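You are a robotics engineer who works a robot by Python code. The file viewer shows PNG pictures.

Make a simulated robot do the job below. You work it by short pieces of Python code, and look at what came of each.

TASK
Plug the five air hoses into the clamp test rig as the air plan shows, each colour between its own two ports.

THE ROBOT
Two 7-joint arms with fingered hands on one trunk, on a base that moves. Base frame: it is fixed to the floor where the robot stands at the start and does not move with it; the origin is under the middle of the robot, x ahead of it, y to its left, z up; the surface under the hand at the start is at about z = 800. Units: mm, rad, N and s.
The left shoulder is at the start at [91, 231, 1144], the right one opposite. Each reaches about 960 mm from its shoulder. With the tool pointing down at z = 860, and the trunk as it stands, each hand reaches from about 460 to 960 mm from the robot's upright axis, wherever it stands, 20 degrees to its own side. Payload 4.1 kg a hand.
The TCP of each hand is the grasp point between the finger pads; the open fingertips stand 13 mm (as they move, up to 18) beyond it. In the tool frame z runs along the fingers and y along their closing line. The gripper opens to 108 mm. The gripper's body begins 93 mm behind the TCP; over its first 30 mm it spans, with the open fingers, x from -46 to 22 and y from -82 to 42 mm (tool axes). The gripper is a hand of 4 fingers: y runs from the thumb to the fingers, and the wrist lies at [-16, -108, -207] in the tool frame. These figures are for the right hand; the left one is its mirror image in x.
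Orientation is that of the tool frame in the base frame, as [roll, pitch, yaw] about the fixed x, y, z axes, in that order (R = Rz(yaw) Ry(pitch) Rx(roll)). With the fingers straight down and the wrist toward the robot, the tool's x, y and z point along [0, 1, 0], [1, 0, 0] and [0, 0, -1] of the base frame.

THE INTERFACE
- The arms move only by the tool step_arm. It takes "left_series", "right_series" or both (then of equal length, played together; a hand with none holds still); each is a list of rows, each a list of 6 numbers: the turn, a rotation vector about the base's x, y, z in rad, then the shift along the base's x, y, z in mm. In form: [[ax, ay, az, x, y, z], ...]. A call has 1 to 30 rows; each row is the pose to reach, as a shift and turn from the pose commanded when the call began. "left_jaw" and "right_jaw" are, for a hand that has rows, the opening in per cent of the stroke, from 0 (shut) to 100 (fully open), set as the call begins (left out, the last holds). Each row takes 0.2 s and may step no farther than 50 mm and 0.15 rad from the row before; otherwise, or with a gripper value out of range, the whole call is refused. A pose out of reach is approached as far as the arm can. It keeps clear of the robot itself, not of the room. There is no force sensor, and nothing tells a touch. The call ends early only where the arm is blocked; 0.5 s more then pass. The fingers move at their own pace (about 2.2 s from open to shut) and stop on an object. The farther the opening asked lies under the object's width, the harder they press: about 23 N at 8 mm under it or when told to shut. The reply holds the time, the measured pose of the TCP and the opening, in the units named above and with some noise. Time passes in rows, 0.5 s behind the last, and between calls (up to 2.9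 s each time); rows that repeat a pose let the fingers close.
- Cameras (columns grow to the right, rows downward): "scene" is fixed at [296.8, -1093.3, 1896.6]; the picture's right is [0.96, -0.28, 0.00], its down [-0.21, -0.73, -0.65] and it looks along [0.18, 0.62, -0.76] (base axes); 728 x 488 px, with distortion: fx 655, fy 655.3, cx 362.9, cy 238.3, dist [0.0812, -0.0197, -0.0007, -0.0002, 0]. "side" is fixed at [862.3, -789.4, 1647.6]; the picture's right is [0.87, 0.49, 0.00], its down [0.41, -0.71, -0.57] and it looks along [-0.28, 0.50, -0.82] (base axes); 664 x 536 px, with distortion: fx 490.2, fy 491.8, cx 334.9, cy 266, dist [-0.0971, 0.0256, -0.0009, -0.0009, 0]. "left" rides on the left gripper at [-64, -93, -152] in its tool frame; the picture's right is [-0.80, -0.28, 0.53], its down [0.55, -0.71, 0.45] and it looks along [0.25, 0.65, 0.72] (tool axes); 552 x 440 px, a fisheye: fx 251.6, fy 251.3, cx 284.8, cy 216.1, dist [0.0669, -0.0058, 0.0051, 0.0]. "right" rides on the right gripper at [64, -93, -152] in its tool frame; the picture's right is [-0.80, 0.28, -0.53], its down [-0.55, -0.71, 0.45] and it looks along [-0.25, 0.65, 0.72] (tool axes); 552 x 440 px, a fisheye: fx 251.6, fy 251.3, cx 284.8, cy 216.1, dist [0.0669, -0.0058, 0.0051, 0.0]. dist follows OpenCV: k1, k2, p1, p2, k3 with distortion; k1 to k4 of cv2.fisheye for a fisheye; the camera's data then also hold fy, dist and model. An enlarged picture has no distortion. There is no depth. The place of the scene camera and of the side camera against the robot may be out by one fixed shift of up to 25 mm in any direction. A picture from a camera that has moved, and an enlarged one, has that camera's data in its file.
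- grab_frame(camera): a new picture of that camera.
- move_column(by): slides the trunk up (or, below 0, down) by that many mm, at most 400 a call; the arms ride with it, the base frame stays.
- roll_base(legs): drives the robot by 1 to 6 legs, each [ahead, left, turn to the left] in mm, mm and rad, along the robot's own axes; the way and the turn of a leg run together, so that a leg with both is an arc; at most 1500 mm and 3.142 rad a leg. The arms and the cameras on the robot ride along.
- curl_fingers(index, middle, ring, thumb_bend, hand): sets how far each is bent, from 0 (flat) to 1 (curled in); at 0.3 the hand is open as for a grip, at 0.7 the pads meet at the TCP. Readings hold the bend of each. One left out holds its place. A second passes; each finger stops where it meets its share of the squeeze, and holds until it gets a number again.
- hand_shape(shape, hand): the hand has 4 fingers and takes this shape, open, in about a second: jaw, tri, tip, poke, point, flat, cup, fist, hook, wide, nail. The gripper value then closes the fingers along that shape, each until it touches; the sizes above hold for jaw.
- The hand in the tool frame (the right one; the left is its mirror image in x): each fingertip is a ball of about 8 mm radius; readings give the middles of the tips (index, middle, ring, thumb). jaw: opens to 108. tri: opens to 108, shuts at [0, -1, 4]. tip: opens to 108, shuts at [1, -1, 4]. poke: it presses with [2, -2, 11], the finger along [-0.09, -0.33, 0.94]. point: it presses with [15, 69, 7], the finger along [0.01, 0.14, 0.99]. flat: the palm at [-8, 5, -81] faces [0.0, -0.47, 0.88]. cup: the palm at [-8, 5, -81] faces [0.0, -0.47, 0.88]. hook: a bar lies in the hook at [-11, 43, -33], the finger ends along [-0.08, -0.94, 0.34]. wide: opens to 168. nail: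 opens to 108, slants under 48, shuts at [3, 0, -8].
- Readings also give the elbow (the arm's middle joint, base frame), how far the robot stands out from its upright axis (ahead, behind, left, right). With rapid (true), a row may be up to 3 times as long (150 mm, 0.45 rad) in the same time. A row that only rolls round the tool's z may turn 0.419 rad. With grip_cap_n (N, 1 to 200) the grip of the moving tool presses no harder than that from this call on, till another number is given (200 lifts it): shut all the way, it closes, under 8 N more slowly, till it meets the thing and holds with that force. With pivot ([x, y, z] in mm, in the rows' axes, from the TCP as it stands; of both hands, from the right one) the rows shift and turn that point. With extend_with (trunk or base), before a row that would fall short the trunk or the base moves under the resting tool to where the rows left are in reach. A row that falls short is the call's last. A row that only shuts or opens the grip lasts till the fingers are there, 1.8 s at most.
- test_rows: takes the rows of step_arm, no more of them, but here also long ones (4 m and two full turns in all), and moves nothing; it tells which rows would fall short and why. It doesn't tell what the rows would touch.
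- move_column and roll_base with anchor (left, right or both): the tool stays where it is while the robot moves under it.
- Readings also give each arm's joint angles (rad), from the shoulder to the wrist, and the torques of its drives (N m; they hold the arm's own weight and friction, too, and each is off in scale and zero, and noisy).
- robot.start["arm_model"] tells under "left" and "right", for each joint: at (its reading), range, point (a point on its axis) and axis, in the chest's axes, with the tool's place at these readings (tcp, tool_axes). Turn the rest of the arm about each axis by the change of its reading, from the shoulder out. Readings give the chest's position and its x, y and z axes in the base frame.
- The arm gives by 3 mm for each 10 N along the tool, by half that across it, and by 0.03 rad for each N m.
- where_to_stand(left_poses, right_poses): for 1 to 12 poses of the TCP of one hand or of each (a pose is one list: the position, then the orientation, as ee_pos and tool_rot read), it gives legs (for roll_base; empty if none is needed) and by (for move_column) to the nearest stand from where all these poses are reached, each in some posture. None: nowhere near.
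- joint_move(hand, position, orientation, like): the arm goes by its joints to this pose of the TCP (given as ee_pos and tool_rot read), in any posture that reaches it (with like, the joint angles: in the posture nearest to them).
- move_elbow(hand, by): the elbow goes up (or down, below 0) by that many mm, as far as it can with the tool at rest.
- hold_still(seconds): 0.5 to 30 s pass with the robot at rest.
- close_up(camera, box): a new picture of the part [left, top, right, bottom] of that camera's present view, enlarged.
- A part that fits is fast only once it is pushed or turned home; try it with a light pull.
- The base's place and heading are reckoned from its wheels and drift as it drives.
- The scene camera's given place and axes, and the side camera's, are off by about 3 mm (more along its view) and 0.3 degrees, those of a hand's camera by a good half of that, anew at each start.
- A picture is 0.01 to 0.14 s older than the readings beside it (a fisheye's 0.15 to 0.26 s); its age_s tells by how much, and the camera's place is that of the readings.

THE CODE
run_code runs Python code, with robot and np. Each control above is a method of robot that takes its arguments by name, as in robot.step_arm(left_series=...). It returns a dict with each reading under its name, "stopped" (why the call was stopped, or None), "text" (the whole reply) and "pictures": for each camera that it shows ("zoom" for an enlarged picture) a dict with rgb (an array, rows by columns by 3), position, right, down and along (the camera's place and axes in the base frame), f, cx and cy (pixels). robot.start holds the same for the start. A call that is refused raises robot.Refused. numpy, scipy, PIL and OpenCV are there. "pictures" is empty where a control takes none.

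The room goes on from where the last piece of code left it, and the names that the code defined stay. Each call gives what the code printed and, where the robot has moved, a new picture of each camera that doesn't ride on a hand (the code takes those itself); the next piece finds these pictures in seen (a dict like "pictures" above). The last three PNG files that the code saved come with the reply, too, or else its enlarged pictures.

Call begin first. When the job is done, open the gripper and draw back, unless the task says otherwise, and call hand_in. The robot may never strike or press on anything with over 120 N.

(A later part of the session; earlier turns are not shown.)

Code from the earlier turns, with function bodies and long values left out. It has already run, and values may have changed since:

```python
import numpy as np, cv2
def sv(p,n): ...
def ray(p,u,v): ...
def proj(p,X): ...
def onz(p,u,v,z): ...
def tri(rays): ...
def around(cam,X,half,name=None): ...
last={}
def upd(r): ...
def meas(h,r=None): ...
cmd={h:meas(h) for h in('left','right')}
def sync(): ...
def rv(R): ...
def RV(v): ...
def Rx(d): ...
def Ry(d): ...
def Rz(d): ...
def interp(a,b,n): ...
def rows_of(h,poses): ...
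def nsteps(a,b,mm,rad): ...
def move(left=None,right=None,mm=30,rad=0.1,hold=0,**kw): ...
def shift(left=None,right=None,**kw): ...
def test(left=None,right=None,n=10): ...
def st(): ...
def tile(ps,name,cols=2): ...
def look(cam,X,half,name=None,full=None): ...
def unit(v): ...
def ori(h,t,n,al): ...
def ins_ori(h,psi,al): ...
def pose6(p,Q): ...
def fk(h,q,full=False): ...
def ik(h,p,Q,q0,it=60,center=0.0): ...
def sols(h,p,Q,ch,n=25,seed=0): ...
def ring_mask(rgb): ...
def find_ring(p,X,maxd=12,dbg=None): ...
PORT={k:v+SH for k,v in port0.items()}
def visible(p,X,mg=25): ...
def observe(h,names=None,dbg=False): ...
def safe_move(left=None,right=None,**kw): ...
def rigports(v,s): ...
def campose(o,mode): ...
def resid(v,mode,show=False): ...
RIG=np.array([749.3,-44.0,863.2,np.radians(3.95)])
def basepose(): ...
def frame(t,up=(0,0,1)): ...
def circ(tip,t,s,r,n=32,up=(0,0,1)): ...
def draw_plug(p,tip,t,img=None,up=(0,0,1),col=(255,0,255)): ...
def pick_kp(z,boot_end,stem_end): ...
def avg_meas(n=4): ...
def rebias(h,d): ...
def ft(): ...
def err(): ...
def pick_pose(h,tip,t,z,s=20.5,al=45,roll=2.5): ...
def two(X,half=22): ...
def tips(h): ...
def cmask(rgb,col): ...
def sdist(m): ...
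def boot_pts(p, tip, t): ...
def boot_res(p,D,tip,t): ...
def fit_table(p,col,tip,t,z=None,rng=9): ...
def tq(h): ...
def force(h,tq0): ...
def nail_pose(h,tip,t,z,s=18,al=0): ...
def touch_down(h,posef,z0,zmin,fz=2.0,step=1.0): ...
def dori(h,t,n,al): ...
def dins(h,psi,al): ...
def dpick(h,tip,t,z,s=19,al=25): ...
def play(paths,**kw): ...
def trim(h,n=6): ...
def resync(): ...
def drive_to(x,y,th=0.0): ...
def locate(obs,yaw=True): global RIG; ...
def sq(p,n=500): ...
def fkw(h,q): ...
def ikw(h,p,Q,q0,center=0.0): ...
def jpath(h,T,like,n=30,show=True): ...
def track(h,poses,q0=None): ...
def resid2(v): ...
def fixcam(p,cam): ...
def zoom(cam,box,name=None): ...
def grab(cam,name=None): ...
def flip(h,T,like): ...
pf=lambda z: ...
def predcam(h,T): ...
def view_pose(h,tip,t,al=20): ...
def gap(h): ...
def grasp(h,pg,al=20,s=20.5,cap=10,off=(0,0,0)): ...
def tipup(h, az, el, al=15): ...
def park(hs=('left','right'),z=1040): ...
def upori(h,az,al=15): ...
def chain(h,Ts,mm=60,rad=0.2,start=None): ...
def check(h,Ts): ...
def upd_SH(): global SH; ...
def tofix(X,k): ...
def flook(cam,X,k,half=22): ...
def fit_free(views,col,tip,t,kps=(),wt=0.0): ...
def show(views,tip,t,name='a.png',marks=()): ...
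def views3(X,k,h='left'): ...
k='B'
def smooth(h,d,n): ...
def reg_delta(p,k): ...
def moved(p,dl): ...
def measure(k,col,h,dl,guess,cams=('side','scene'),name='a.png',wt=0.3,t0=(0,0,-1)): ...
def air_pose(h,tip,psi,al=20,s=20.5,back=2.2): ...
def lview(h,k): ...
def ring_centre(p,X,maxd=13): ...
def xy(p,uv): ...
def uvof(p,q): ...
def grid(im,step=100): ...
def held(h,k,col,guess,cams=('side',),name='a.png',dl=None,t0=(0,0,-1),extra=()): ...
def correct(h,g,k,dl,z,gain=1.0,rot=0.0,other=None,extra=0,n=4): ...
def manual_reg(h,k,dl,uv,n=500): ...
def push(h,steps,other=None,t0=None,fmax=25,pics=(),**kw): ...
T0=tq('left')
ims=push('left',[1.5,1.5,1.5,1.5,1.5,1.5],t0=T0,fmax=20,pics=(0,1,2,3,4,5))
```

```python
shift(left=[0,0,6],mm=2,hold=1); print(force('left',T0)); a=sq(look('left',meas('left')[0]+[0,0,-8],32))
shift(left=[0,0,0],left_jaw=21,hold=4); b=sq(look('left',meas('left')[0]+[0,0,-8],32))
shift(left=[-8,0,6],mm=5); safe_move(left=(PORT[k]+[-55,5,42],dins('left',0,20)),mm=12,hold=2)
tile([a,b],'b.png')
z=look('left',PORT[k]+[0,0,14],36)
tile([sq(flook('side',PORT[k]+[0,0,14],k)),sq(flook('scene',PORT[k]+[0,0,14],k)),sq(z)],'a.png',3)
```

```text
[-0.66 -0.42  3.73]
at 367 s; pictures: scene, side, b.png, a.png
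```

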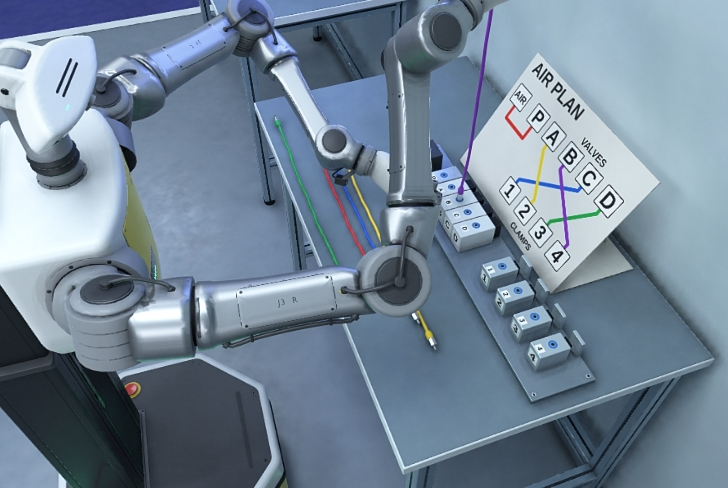

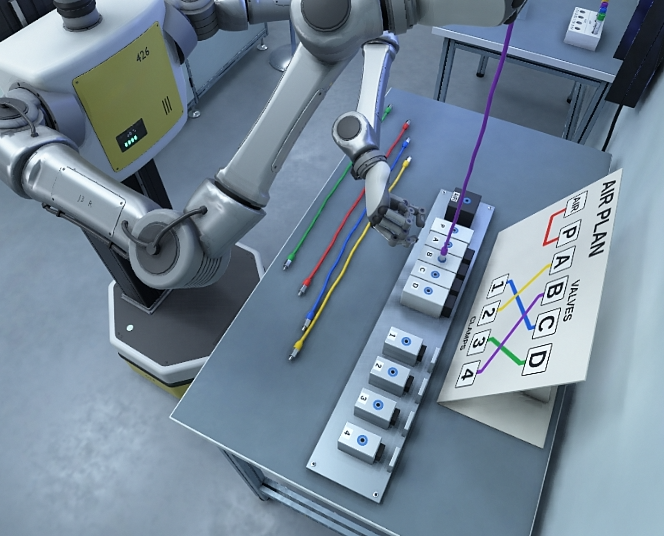

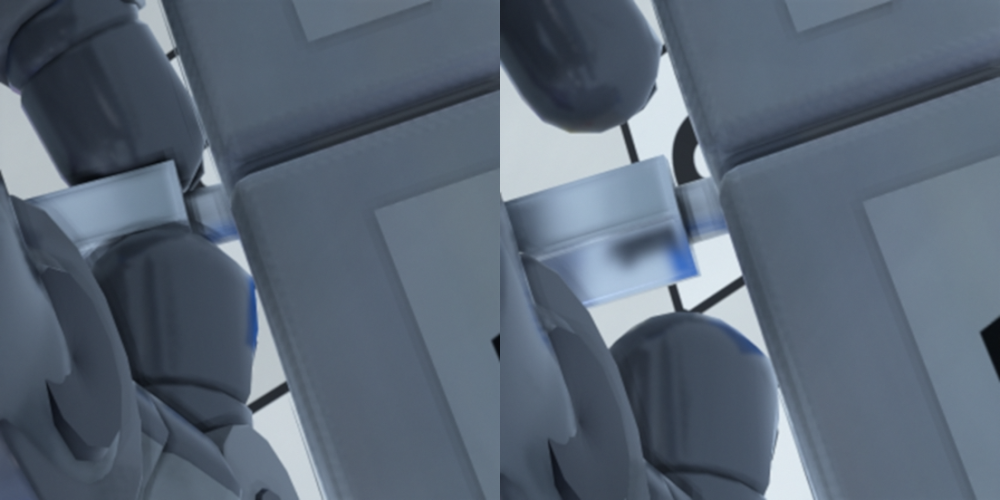

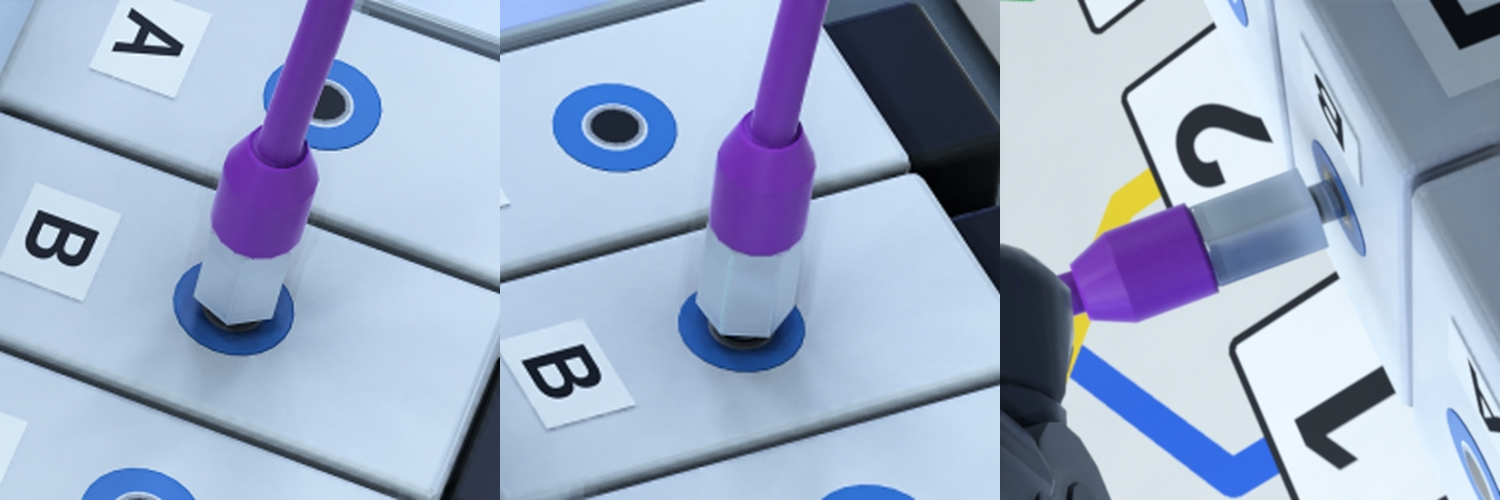

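```python
DL=reg_delta(z,k); print(DL); DL=np.array([0.4,0.2,2.2])
g,V=measure(k,'purple','left',DL,PORT[k]+[0,0,-5],name='b.png',wt=0.05)
top=g[0]-g[1]*44
p,Q,n=air_pose('left',top-DL,0,s=5,back=-0.5)
move(left=(p-n*25,Q),mm=10); move(left=(p,Q),mm=5,hold=1)
a=[sq(flook('side',top,k)),sq(look('left',meas('left')[0]+[0,0,-20],40))]
shift(left=[0,0,0],left_jaw=0,grip_cap_n=8,hold=4); ft(); shift(left=[0,0,0],grip_cap_n=200,hold=2); ft()
a+=[sq(flook('side',top,k)),sq(look('left',meas('left')[0]+[0,0,-20],40))]
tile(a,'a.png',2)
```

```text
(array([-0.19, -0.41, -0.24]), np.float64(17.580581778023614))
offset [-0.97 -0.9  -4.74] dir [-0.01 -0.   -1.  ] res 0.24
L [-2.5, 7.9, -6.3] [-1.7, -9.8, -7.6] 0.0 R [3.4, 10.0, -8.0] [1.9, -9.6, -8.6] 4.6
L [-5.4, 8.2, -5.7] [-2.4, -9.4, -7.3] 0.0 R [3.4, 10.0, -8.0] [2.3, -11.0, -9.0] 4.7
at 374 s; pictures: scene, side, b.png, a.png
```

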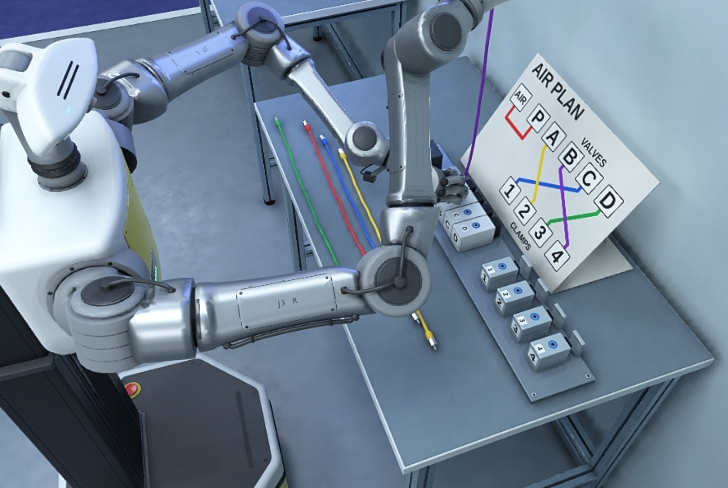

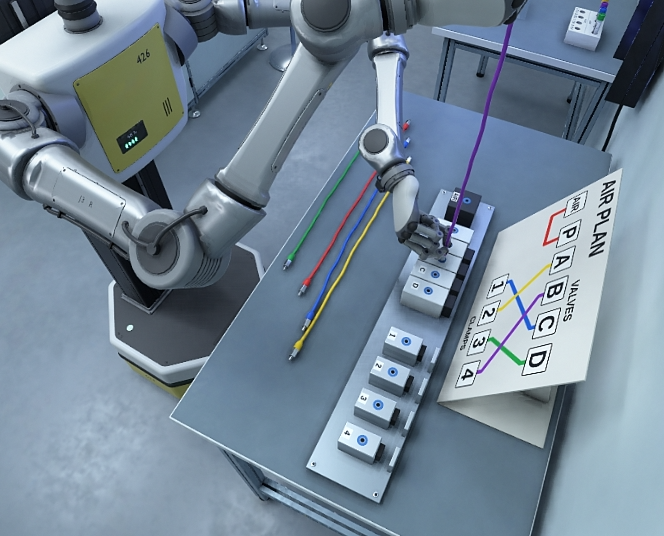

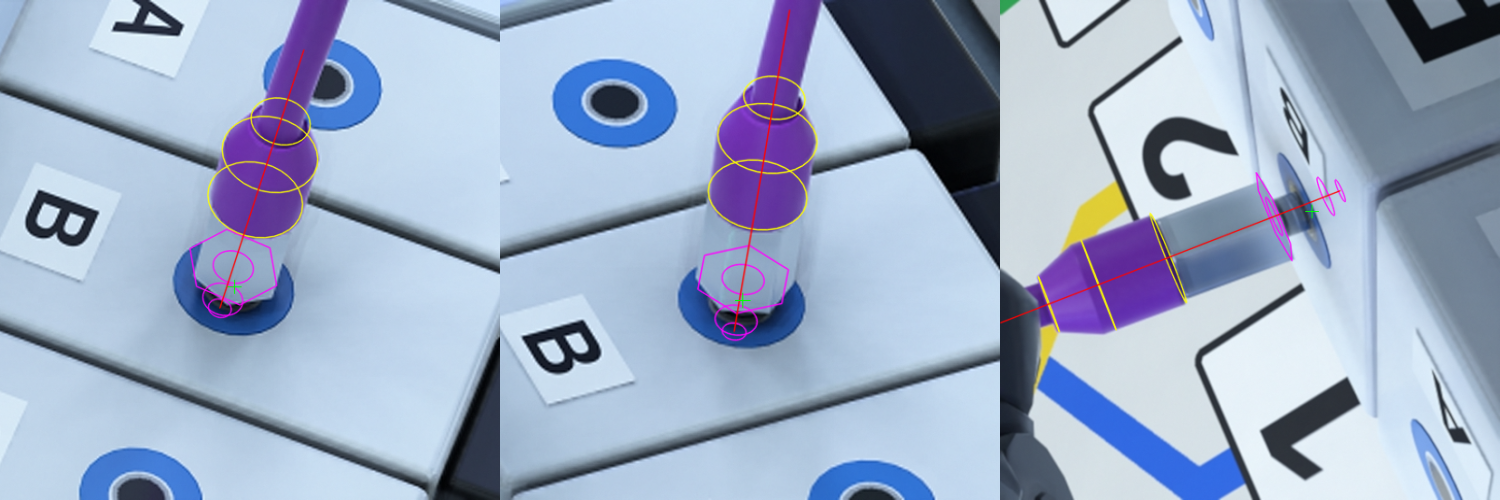

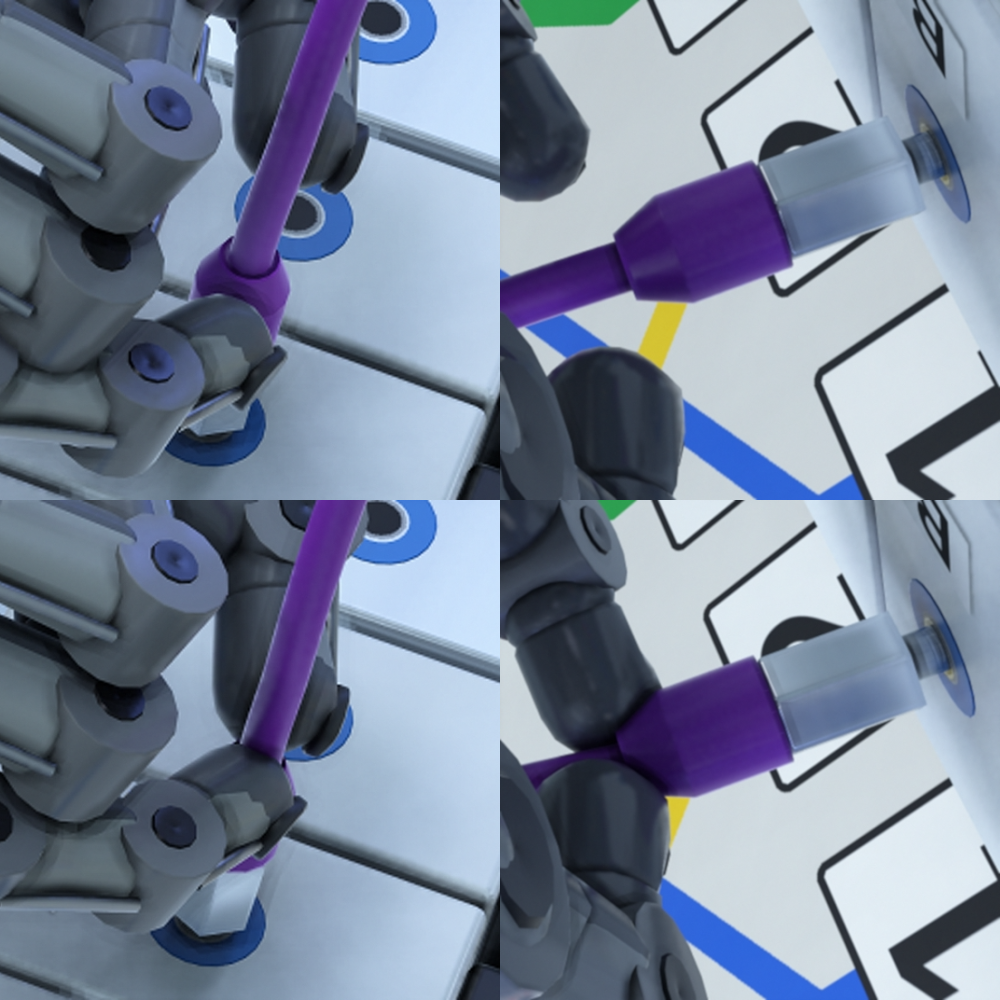

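```python
def push(h,steps,other=None,t0=None,fmax=25,pics=(),at=None,**kw):
    t0=tq(h) if t0 is None else t0; ims=[]; tot=0
    for i,dz in enumerate(steps):
        a={h:[0,0,-dz]}
        if other: a[other]=[0,0,-dz]
        shift(**a,**kw); tot+=dz; F=force(h,t0)
        print(round(tot,1),'F',F.round(1),'lag',(meas(h)[0]-cmd[h][0]).round(1),'tips',last[h+'_fingertips'][0],last[h+'_fingertips'][3])
        if i in pics or F[2]>fmax: ims.append(sq(look(h,meas(h)[0]+[0,0,-8] if at is None else at,38)))
        if F[2]>fmax: break
    return ims
shift(right=[0,0,-6]); T0=tq('left')
ims=push('left',[2.5]*6,t0=T0,fmax=30,pics=range(6),at=PORT[k]+[0,0,20]); tile(ims,'a.png',3)
```

```text
2.5 F [-1.9  1.1  6.1] lag [-0.5 -0.7  3.7] tips [-4.6, 6.0, -7.4] [-2.4, -9.4, -7.3]
5.0 F [-2.1  1.1 10.4] lag [-1.4  0.2  5.9] tips [-4.6, 6.0, -7.4] [-2.4, -9.4, -7.3]
7.5 F [-1.2  0.4 13.4] lag [-1.   0.3  7.9] tips [-4.6, 6.0, -7.4] [-2.3, -8.7, -9.3]
10.0 F [ 1.  -0.8 10.8] lag [ 1.7 -0.6  5.2] tips [-4.6, 6.0, -7.4] [-1.8, -9.3, -7.9]
12.5 F [-1.8  0.9 16.3] lag [ 0.2 -0.9  8.4] tips [-4.6, 6.0, -7.4] [-1.8, -9.3, -7.9]
15.0 F [ 1.3  0.2 19.9] lag [-0.1 -1.  10.6] tips [-4.6, 6.0, -7.4] [-1.8, -9.3, -7.9]
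at 380 s; pictures: scene, side, a.png
```

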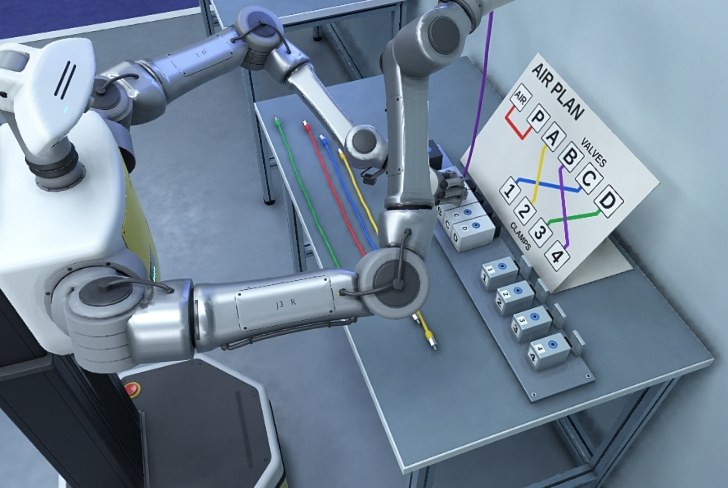

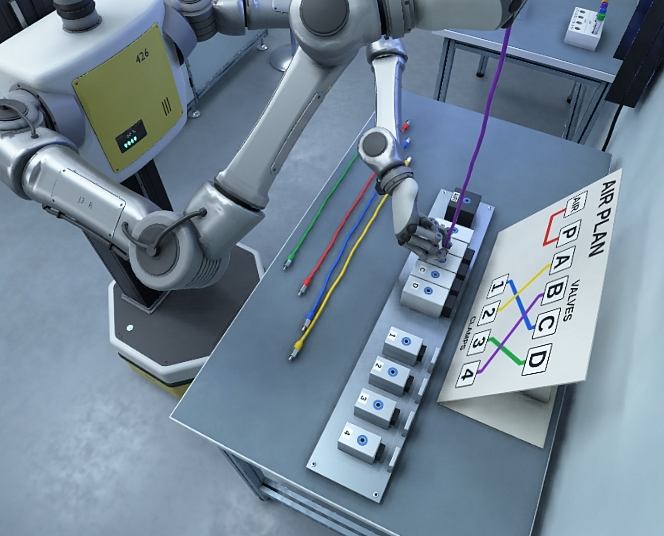

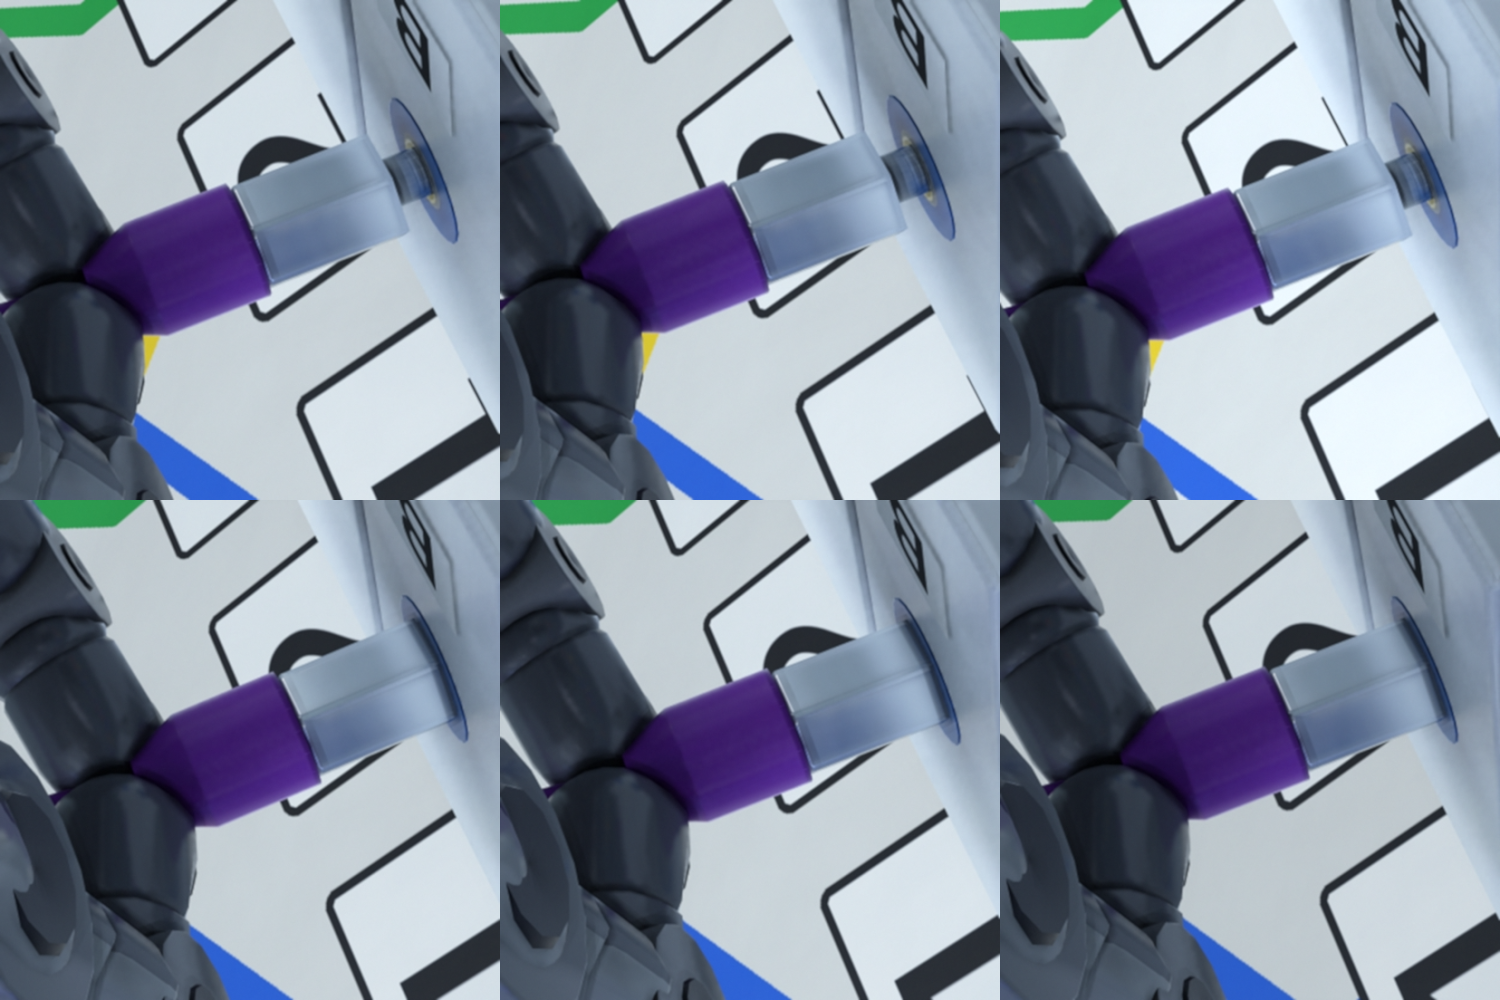

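```python
ims=push('left',[-8,-3,-2,-2],t0=T0,fmax=40,pics=(3,),at=PORT[k]+[0,0,20])
shift(left=[0,0,-4],mm=3); shift(left=[0,0,0],left_jaw=21,hold=4)
ims.append(sq(look('left',PORT[k]+[0,0,20],38))); tile(ims,'a.png',2); ft()
sv(look('right',meas('right')[0],36),'b.png')
```

```text
-8 F [ 1.2 -1.5  4.9] lag [ 0.1 -0.6  3.3] tips [-4.6, 6.0, -7.4] [-1.8, -9.3, -7.9]
-11 F [ 0.5 -1.4 -4. ] lag [ 0.6 -0.5  1.4] tips [-3.7, 4.4, -7.4] [-1.8, -9.3, -7.9]
-13 F [ 1.  -0.7 -9.7] lag [ 1.7 -0.3 -0.8] tips [-3.3, 5.9, -7.1] [-1.8, -9.3, -7.9]
-15 F [-0.7 -0.1 -8.1] lag [ 0.8 -0.6 -0.2] tips [-3.9, 4.9, -8.2] [-1.9, -8.3, -8.6]
L [-2.2, 18.8, -8.4] [0.5, -19.6, -9.2] 22.8 R [3.4, 10.0, -8.0] [1.6, -10.0, -8.6] 4.5
at 386 s; pictures: scene, side, a.png, b.png
```

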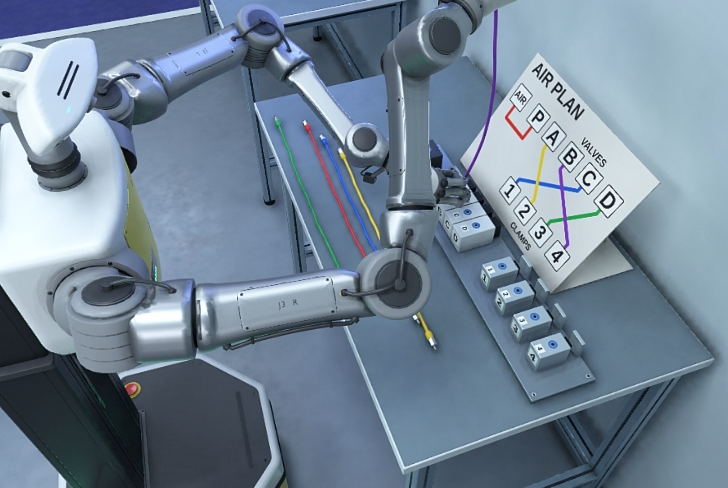

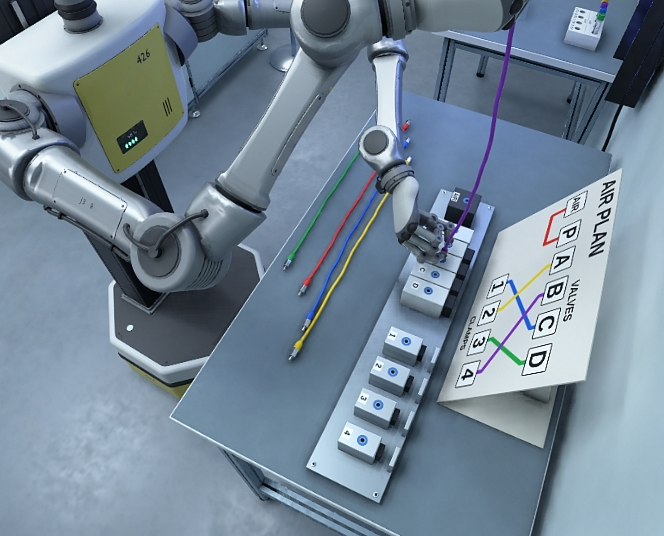

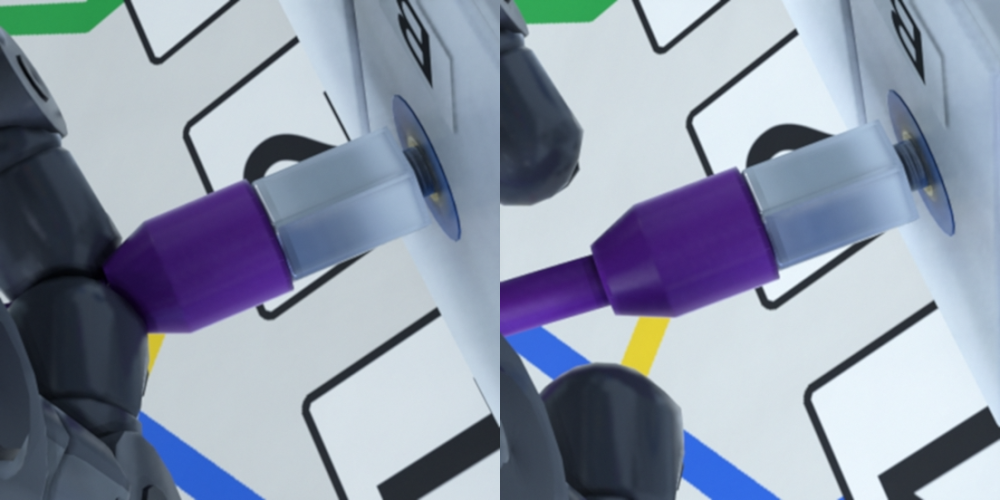

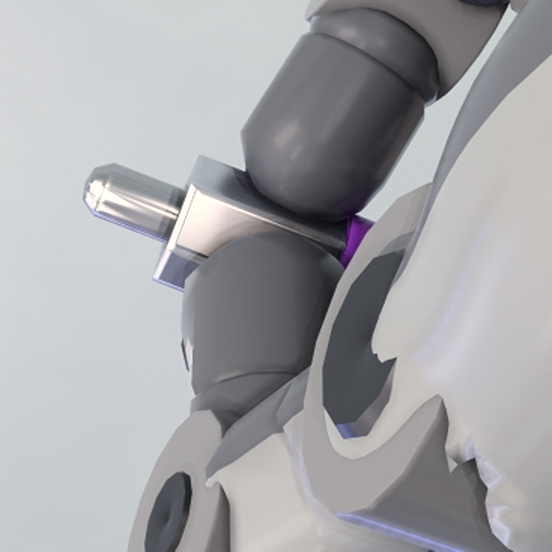

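```python
shift(left=[0,0,3],hold=1)
def base_tq(h,n=3):
    a=[]
    for i in range(n): shift(**{h:[0,0,0.3*(-1)**i]}); a.append(tq(h))
    return np.mean(a,0)
T0=base_tq('left',4)
shift(left=[0,0,0],left_jaw=0,grip_cap_n=8,hold=4); shift(left=[0,0,0],grip_cap_n=200,hold=2); print(force('left',T0))
ims=push('left',[2.5]*12,t0=T0,fmax=32,pics=(2,4,6),at=PORT[k]+[0,0,12]); tile(ims,'a.png',2)
```

```text
[0.23 0.21 2.94]
2.5 F [-1.1  0.5  7.3] lag [-1.1  0.1  3.7] tips [-3.0, 8.4, -6.0] [-2.3, -8.1, -7.8]
5.0 F [-1.6  1.1 10.4] lag [-0.3 -0.4  5.3] tips [-3.0, 8.4, -6.0] [-2.3, -8.1, -7.8]
7.5 F [ 0.7 -0.4 11.6] lag [0.7 0.7 5.4] tips [-2.4, 7.5, -6.7] [-1.8, -8.1, -7.2]
10.0 F [-0.6  0.3 15.3] lag [0.5 0.9 7.6] tips [-2.4, 7.5, -6.7] [-1.8, -8.1, -7.2]
12.5 F [-2.3  1.7 20.3] lag [-0.  -1.3 10.6] tips [-2.4, 7.5, -6.7] [-1.5, -8.7, -8.0]
15.0 F [-2.7  3.1 25. ] lag [ 0.1 -1.5 12.7] tips [-2.4, 7.5, -6.7] [-1.5, -8.7, -8.0]
17.5 F [-2.1  2.1 29.1] lag [-0.7 -1.  13.2] tips [-2.4, 7.5, -6.7] [-1.5, -8.7, -8.0]
20.0 F [-0.4  1.2 32.5] lag [-0.7 -0.5 15.3] tips [-2.4, 7.5, -6.7] [-1.5, -8.7, -8.0]
at 400 s; pictures: scene, side, a.png
```

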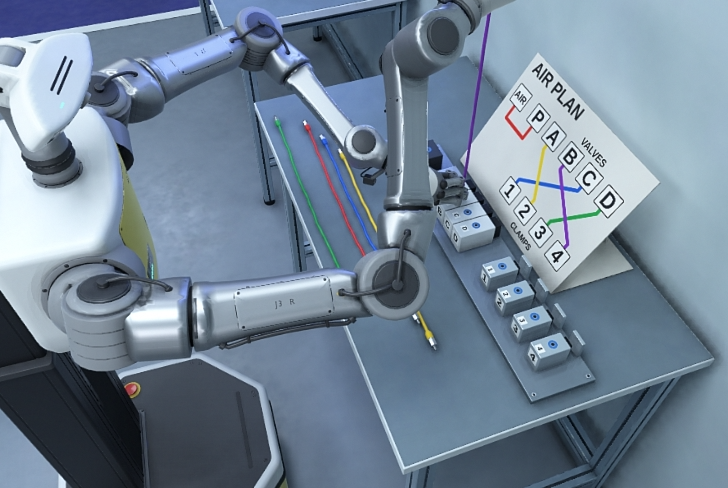

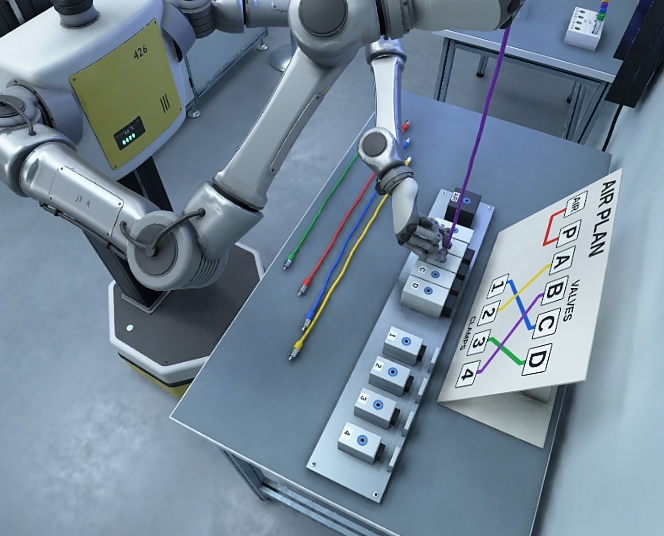

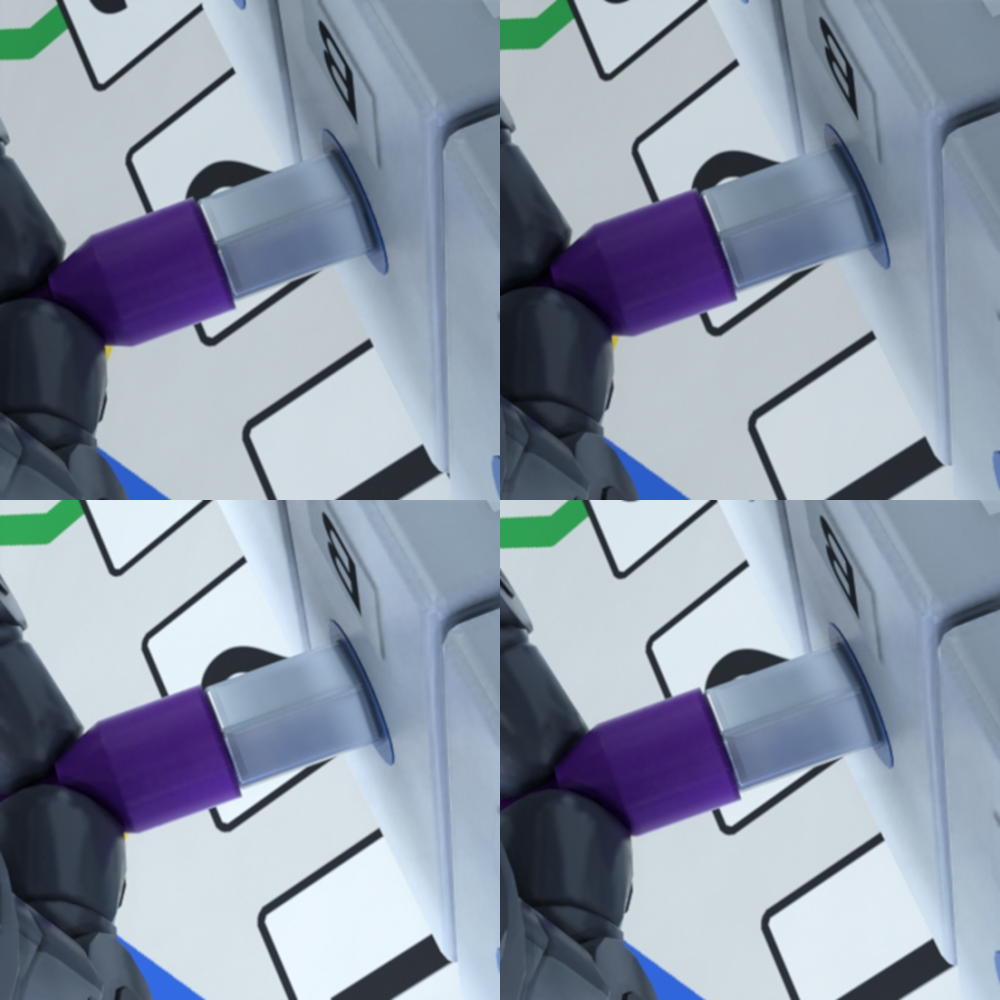

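```python
shift(left=[0,0,12],mm=3); print(force('left',T0))
ims=[]
for i in range(9):
    shift(left=[0,0,1.2],hold=1); F=force('left',T0); print(i,F.round(1),(meas('left')[0]-cmd['left'][0]).round(1))
    ims.append(sq(look('left',PORT[k]+[0,0,8],22),330))
    if F[2]<-4.5: break
tile(ims,'a.png',3)
```

```text
[-1.06  1.21 10.49]
0 [-2.7  2.4  9.6] [ 0.7 -1.2  5.4]
1 [0.8 0.2 7.4] [ 0.5 -1.3  4.5]
2 [-2.1  2.2  6.5] [0.5 0.1 3.1]
3 [0.2 0.4 4.2] [ 0.9 -0.1  2.2]
4 [-1.3  0.8  2.2] [0.2 1.1 1.5]
5 [-1.3  0.3  1.4] [0.9 0.2 0.7]
6 [-1.1  0.2 -2.3] [-1.  -0.9 -0.7]
7 [-0.2 -0.2 -5.4] [ 0.4 -0.4 -0.8]
at 409 s; pictures: scene, side, a.png
```

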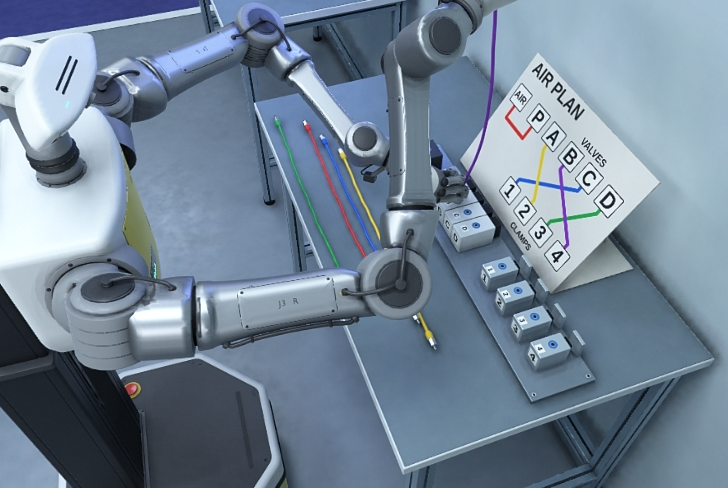

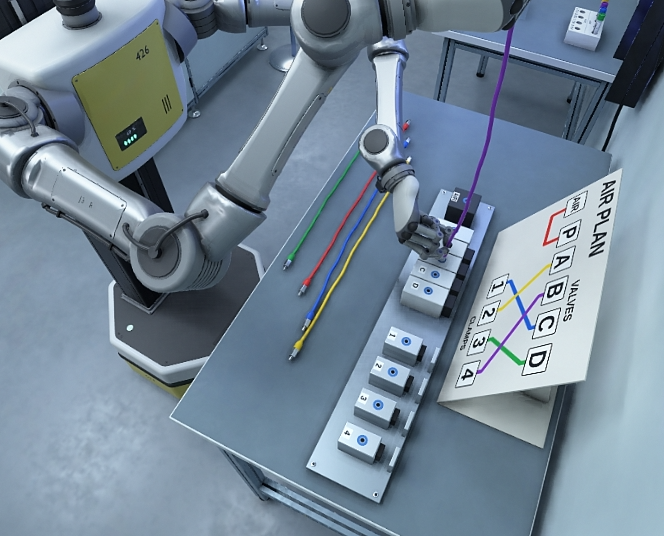

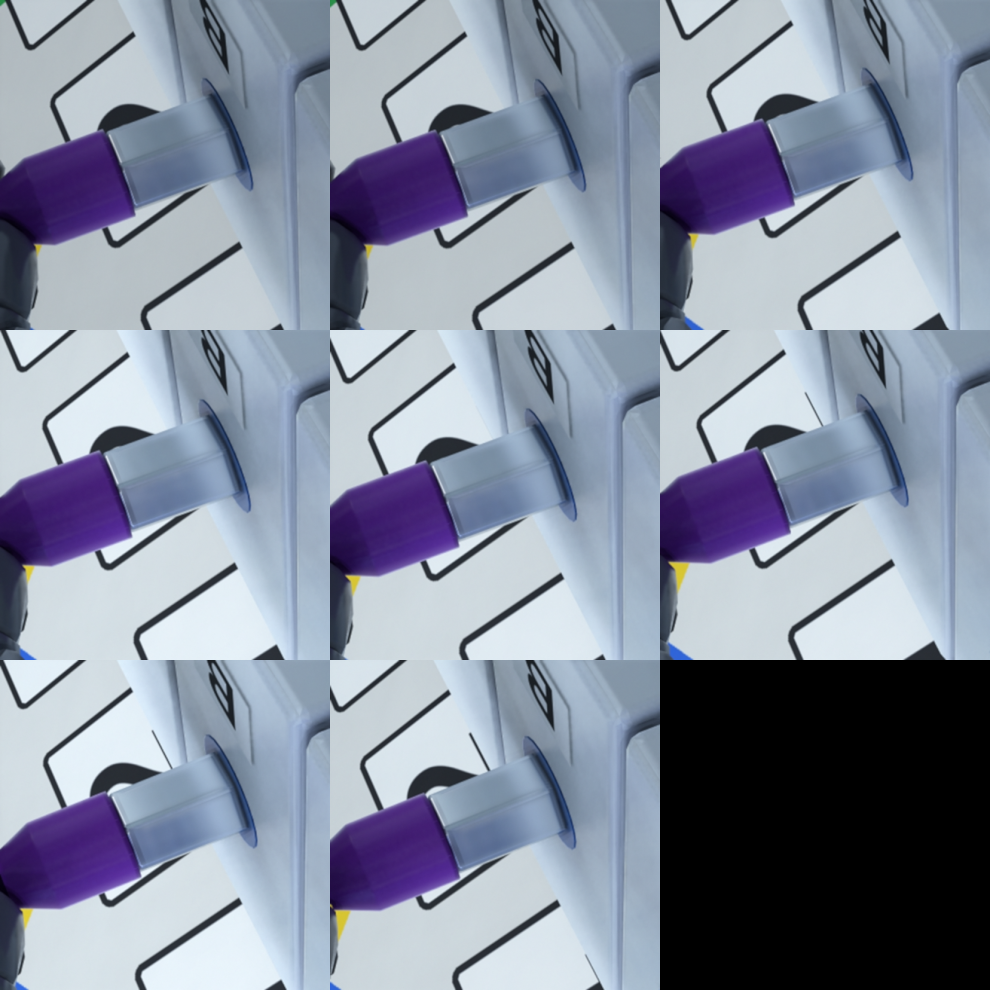

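```python
shift(left=[0,0,-12],mm=3,hold=1); print(force('left',T0)); shift(left=[0,0,9],mm=3)
shift(left=[0,0,0],left_jaw=21,hold=4); a=sq(look('left',PORT[k]+[0,0,20],38))
shift(left=[-40,-3,15],mm=10)
ROWD=np.array([np.sin(RIG[3]),-np.cos(RIG[3]),0]); ROWN=np.array([np.cos(RIG[3]),np.sin(RIG[3]),0])
def support_pose(k1,k2,ztop,cross=-85,psi=0):
    Q=dins('left',psi,0); m=(PORT[k1]+PORT[k2])/2
    return np.array([m[0],m[1],ztop-45])-Q[:,2]*cross,Q
SUP=support_pose('B','4',1028)
check('left',[(SUP[0]+[-150,0,0],SUP[1]),SUP])
def arc_path(k1,k2,L=513,n=40,az0=72,psi=10,al=15,zend=45,fend=1.0):
    J0=PORT[k1]+[0,0,34]; d=PORT[k2]-PORT[k1]; span=np.linalg.norm(d); d=d/span
    from scipy.optimize import brentq
    half=brentq(lambda a:L*np.sin(a)/a-np.hypot(span,zend),0.05,3.0); mid=np.pi/2-np.arctan2(zend,span); P=[]
    for f in np.linspace(0,1,n+1)[1:]:
        hh=max(half*f,1e-3); ch=L*np.sin(hh)/hh-8*min(1,4*f)*(1-f); ang=mid*f
        J=J0+ch*(np.sin(ang)*d+np.cos(ang)*np.array([0,0,1.]))
        th=np.pi*f; t=np.sin(th)*d+np.cos(th)*np.array([0,0,1.]); u=np.cos(th)*d-np.sin(th)*np.array([0,0,1.])
        # finger direction: angle beta from ROWN toward -u
        b0=np.radians(az0)-RIG[3]; b1=-np.radians(psi); b=b0+(b1-b0)*f
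        nvec=np.cos(b)*ROWN-np.sin(b)*u
        Q=dori('right',t,nvec,al); P.append((J+t*24-Q@np.array([2.5,-0.5,-4.]),Q))
    return P
P=arc_path('B','4')
for p,Q in P[::5]+P[-1:]: print(p.round(0),'x',Q[:,0],'z',Q[:,2],'wrist',(p+Q@[-16,-108,-207]).round(0))
print(cmd['right'][0],cmd['right'][1][:,0],cmd['right'][1][:,2])
o=track('right',P); print([ (x[0].round(2).tolist(),round(x[2],2)) for x in o[::8]+o[-1:]])
print(robot.test_rows(right_series=rows_of('right',P[1::2]))['text'][:200])
sv({'rgb':a},'a.png')
```

```text
[-1.59  0.35 13.52]
[ 710. -404.  983.] [ 1.43  0.54 -1.74  1.76 -0.46 -1.04  0.55] 0.0 0.76
[ 860. -404.  983.] [ 1.42  0.42 -1.65  1.15 -0.65 -0.58  0.81] 0.0 0.82
4 every row is in reach
[ 767. -235. 1432.] x [-0.08 -0.32  0.94] z [0.33 0.88 0.33] wrist [ 598. -376. 1352.]
[ 774. -335. 1413.] x [-0.1  -0.64  0.76] z [0.49 0.63 0.6 ] wrist [ 580. -408. 1304.]
[ 780. -426. 1372.] x [-0.13 -0.87  0.48] z [0.64 0.3  0.71] wrist [ 567. -432. 1274.]
[ 785. -506. 1313.] x [-0.15 -0.98  0.15] z [ 0.77 -0.02  0.63] wrist [ 561. -463. 1261.]
[ 789. -567. 1238.] x [-0.17 -0.97 -0.19] z [ 0.87 -0.24  0.42] wrist [ 562. -512. 1250.]
[ 791. -606. 1154.] x [-0.2  -0.84 -0.51] z [ 0.94 -0.31  0.14] wrist [ 570. -578. 1224.]
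[ 792. -623. 1066.] x [-0.22 -0.62 -0.76] z [ 0.97 -0.21 -0.11] wrist [ 585. -652. 1171.]
[ 792. -618.  981.] x [-0.24 -0.32 -0.92] z [ 0.97  0.01 -0.26] wrist [ 606. -717. 1083.]
[ 791. -600.  920.] x [-0.25 -0.06 -0.97] z [ 0.94  0.22 -0.26] wrist [ 625. -750.  989.]
[ 763.63 -214.29 1433.42] [-0.08 -0.25  0.97] [0.3  0.92 0.26]
[([1.38, 0.39, -0.52, 1.56, 0.21, -0.78, 2.59], np.float64(0.41)), ([1.13, 0.16, -0.21, 1.69, -0.29, -0.97, 3.0], np.float64(0.0)), ([1.16, -0.26, 0.35, 1.75, -0.51, -1.15, 3.0], np.float64(0.0)), ([1.45, -0.38, 1.02, 1.77, -0.51, -1.41, 3.0], np.float64(0.0)), ([1.64, -0.19, 1.61, 1.65, -0.39, -1.73, 3.0], np.float64(0.0)), ([1.59, 0.07, 2.05, 1.33, -0.3, -1.95, 3.0], np.float64(0.0))]
right hand would fall short: row 10, 11, 12, 13, 14, 15, 16, 17, 18, 19, 20 (row 10: the arm would meet the robot's body; short by 24.0 mm and 0.105 rad; another posture of the arm reaches the last po
at 415 s; pictures: scene, side, a.png
```

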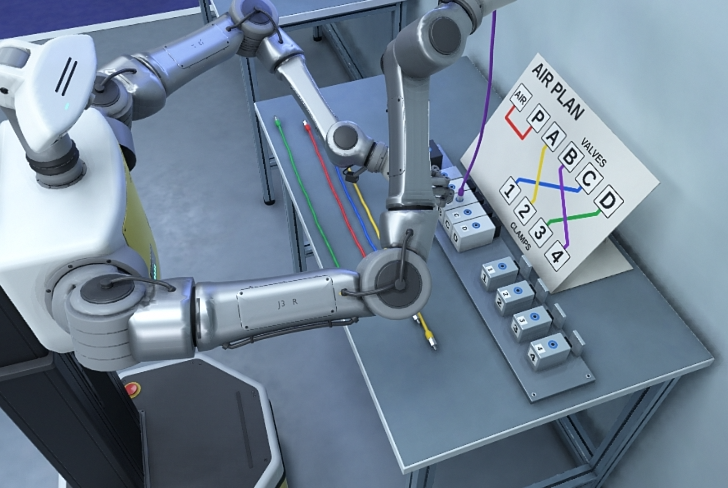

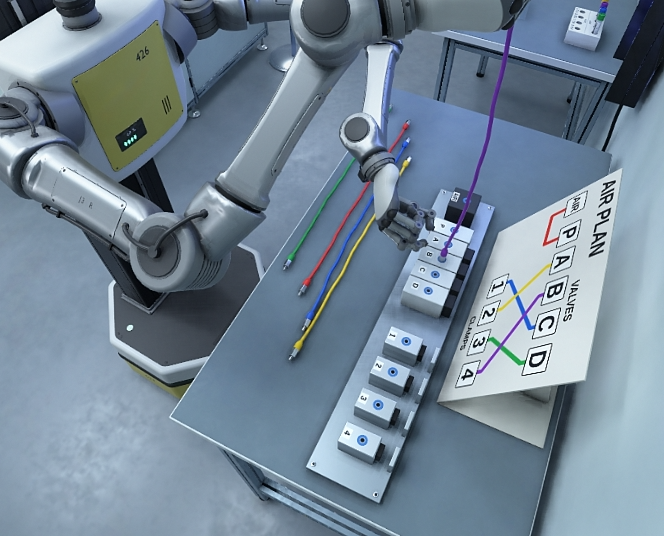

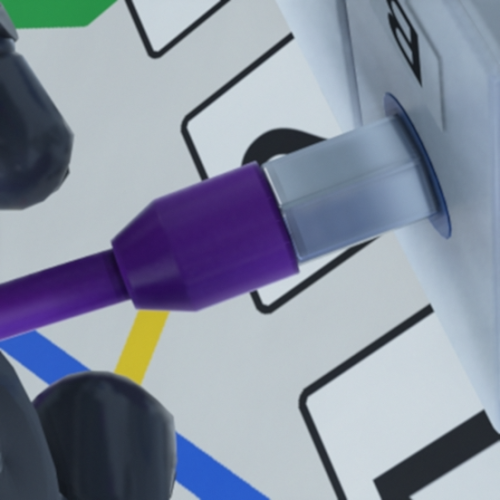

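```python
safe_move(left=(np.array([620,-60,1000.]),dins('left',0,35)),mm=25)
def plug_T(J,t,n,al=15):
    Q=dori('right',t,n,al); return np.array(J,float)+unit(t)*24-Q@np.array([2.5,-0.5,-4.]),Q
def dirv(az,el): a,e=np.radians([az,el]); return np.array([np.cos(a)*np.cos(e),np.sin(a)*np.cos(e),np.sin(e)])
J0=PORT['B']+[0,0,34]
W=[plug_T([680,-330,1365],dirv(190,50),dirv(80,-10)),
   plug_T([640,-450,1270],dirv(190,0),dirv(100,-40)),
   plug_T([690,-560,1140],dirv(200,-50),dirv(70,-10)),
   plug_T(PORT['4']+[-15,0,130],[0,0,-1],dirv(25,0)),
   plug_T(PORT['4']+[0,0,62],[0,0,-1],dirv(10,0))]
for p,Q in W: print(np.linalg.norm(p-J0).round(0),'wrist',(p+Q@[-16,-108,-207]).round(0))
check('right',W)
```

```text
508.0 wrist [ 637. -512. 1242.]
461.0 wrist [ 723. -654. 1311.]
418.0 wrist [ 767. -762. 1198.]
388.0 wrist [ 644. -780. 1040.]
383.0 wrist [ 617. -741.  972.]
[ 666. -328. 1383.] [ 1.1   0.64 -0.54  1.63  0.25  0.23  2.27] 0.0 0.73
[ 617. -450. 1267.] [ 1.44  0.91 -0.99  0.96 -0.11  1.63  1.98] 0.0 0.38
[ 677. -561. 1121.] [ 1.52  0.87 -1.85  0.51  0.26  2.01  0.58] 71.9 0.0
[ 775. -599.  971.] [ 1.13  1.25 -1.5   1.36  0.27  0.77 -0.26] 0.0 1.07
[ 791. -600.  903.] [ 0.9   1.19 -1.27  1.51  0.42  0.37 -0.49] 0.0 1.0
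16 right hand would fall short: row 11, 15, 16 (row 11: joint 6 at its end (1 is at the shoulder); short by 22.0 mm and 0.105 rad; another posture of the arm reaches the last pose; with extend_with the r
at 417 s; pictures: scene, side
```

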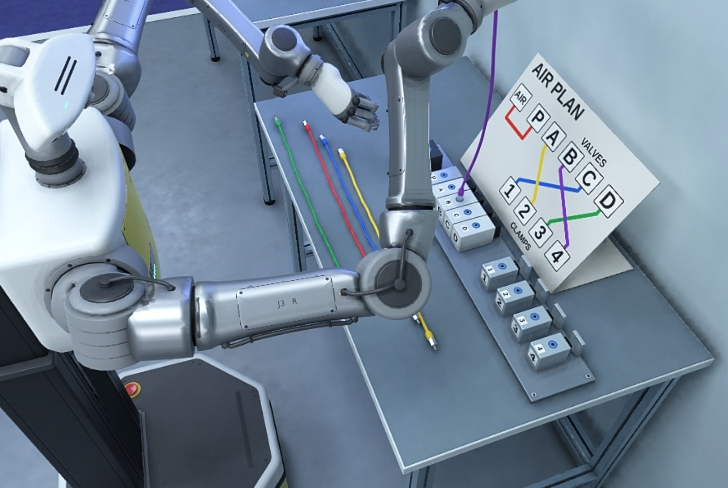

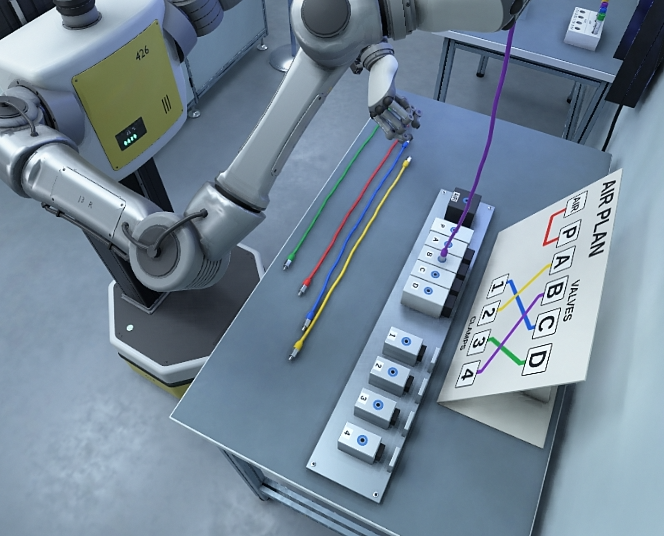

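```python
def pron_T(J,f,tau,az=180,al=15):
    ax=dirv(az+90,0); Rm=RV(ax*np.pi*f); t=Rm@[0,0,1.]; n=RV(t*np.radians(tau))@dirv(az-90,0)
    return plug_T(J,t,n,al)
for az in(180,170):
  W=[pron_T([690,-320,1372],0.2,5,az),pron_T([645,-440,1275],0.5,45,az),pron_T([690,-550,1150],0.75,68,az),pron_T(PORT['4']+[-15,0,130],1,az-90-12,az),pron_T(PORT['4']+[0,0,62],1,az-90-4,az)]
  for p,Q in W: print(np.linalg.norm(p-J0).round(0),'wrist',(p+Q@[-16,-108,-207]).round(0),Q[:,2])
  check('right',W)
```

```text
510.0 wrist [ 644. -520. 1281.] [-0.22  0.96  0.16]
456.0 wrist [ 691. -651. 1334.] [-0.26  0.68 -0.68]
413.0 wrist [ 626. -721. 1280.] [ 0.45  0.36 -0.82]
389.0 wrist [ 607. -747. 1040.] [ 0.94  0.2  -0.26]
384.0 wrist [ 603. -722.  972.] [ 0.96  0.07 -0.26]
[ 677. -315. 1390.] [ 1.28  0.84 -0.79  1.62  0.53  0.24  2.2 ] 0.0 0.81
[ 622. -436. 1272.] [ 1.56  1.07 -1.28  1.15  0.01  1.39  1.93] 0.0 0.62
[ 677. -548. 1131.] [ 1.41  1.32 -1.25  1.35 -0.45  1.12  1.29] 0.0 0.89
[ 776. -600.  971.] [ 0.74  1.15 -0.83  1.43 -0.41  0.51  0.26] 0.0 1.08
[ 791. -601.  903.] [ 0.65  1.04 -0.81  1.41 -0.44  0.33  0.19] 0.0 1.1
14 every row is in reach
510.0 wrist [ 610. -509. 1281.] [-0.05  0.99  0.16]
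454.0 wrist [ 654. -656. 1334.] [-0.14  0.72 -0.68]
412.0 wrist [ 597. -708. 1280.] [ 0.51  0.28 -0.82]
389.0 wrist [ 607. -747. 1040.] [ 0.94  0.2  -0.26]
384.0 wrist [ 603. -722.  972.] [ 0.96  0.07 -0.26]
[ 678. -313. 1390.] [ 1.18  0.75 -0.62  1.72  0.32 -0.03  2.22] 0.0 0.78
[ 623. -433. 1272.] [ 1.52  1.16 -1.22  1.32 -0.04  1.14  1.98] 0.0 0.86
[ 677. -546. 1131.] [ 1.4   1.38 -1.25  1.48 -0.53  0.92  1.46] 0.0 1.04
[ 776. -600.  971.] [ 0.73  1.13 -0.8   1.42 -0.46  0.52  0.29] 0.0 1.09
[ 791. -601.  903.] [ 0.64  1.03 -0.78  1.4  -0.5   0.34  0.23] 0.0 1.11
14 every row is in reach
at 417 s; pictures: scene, side
```

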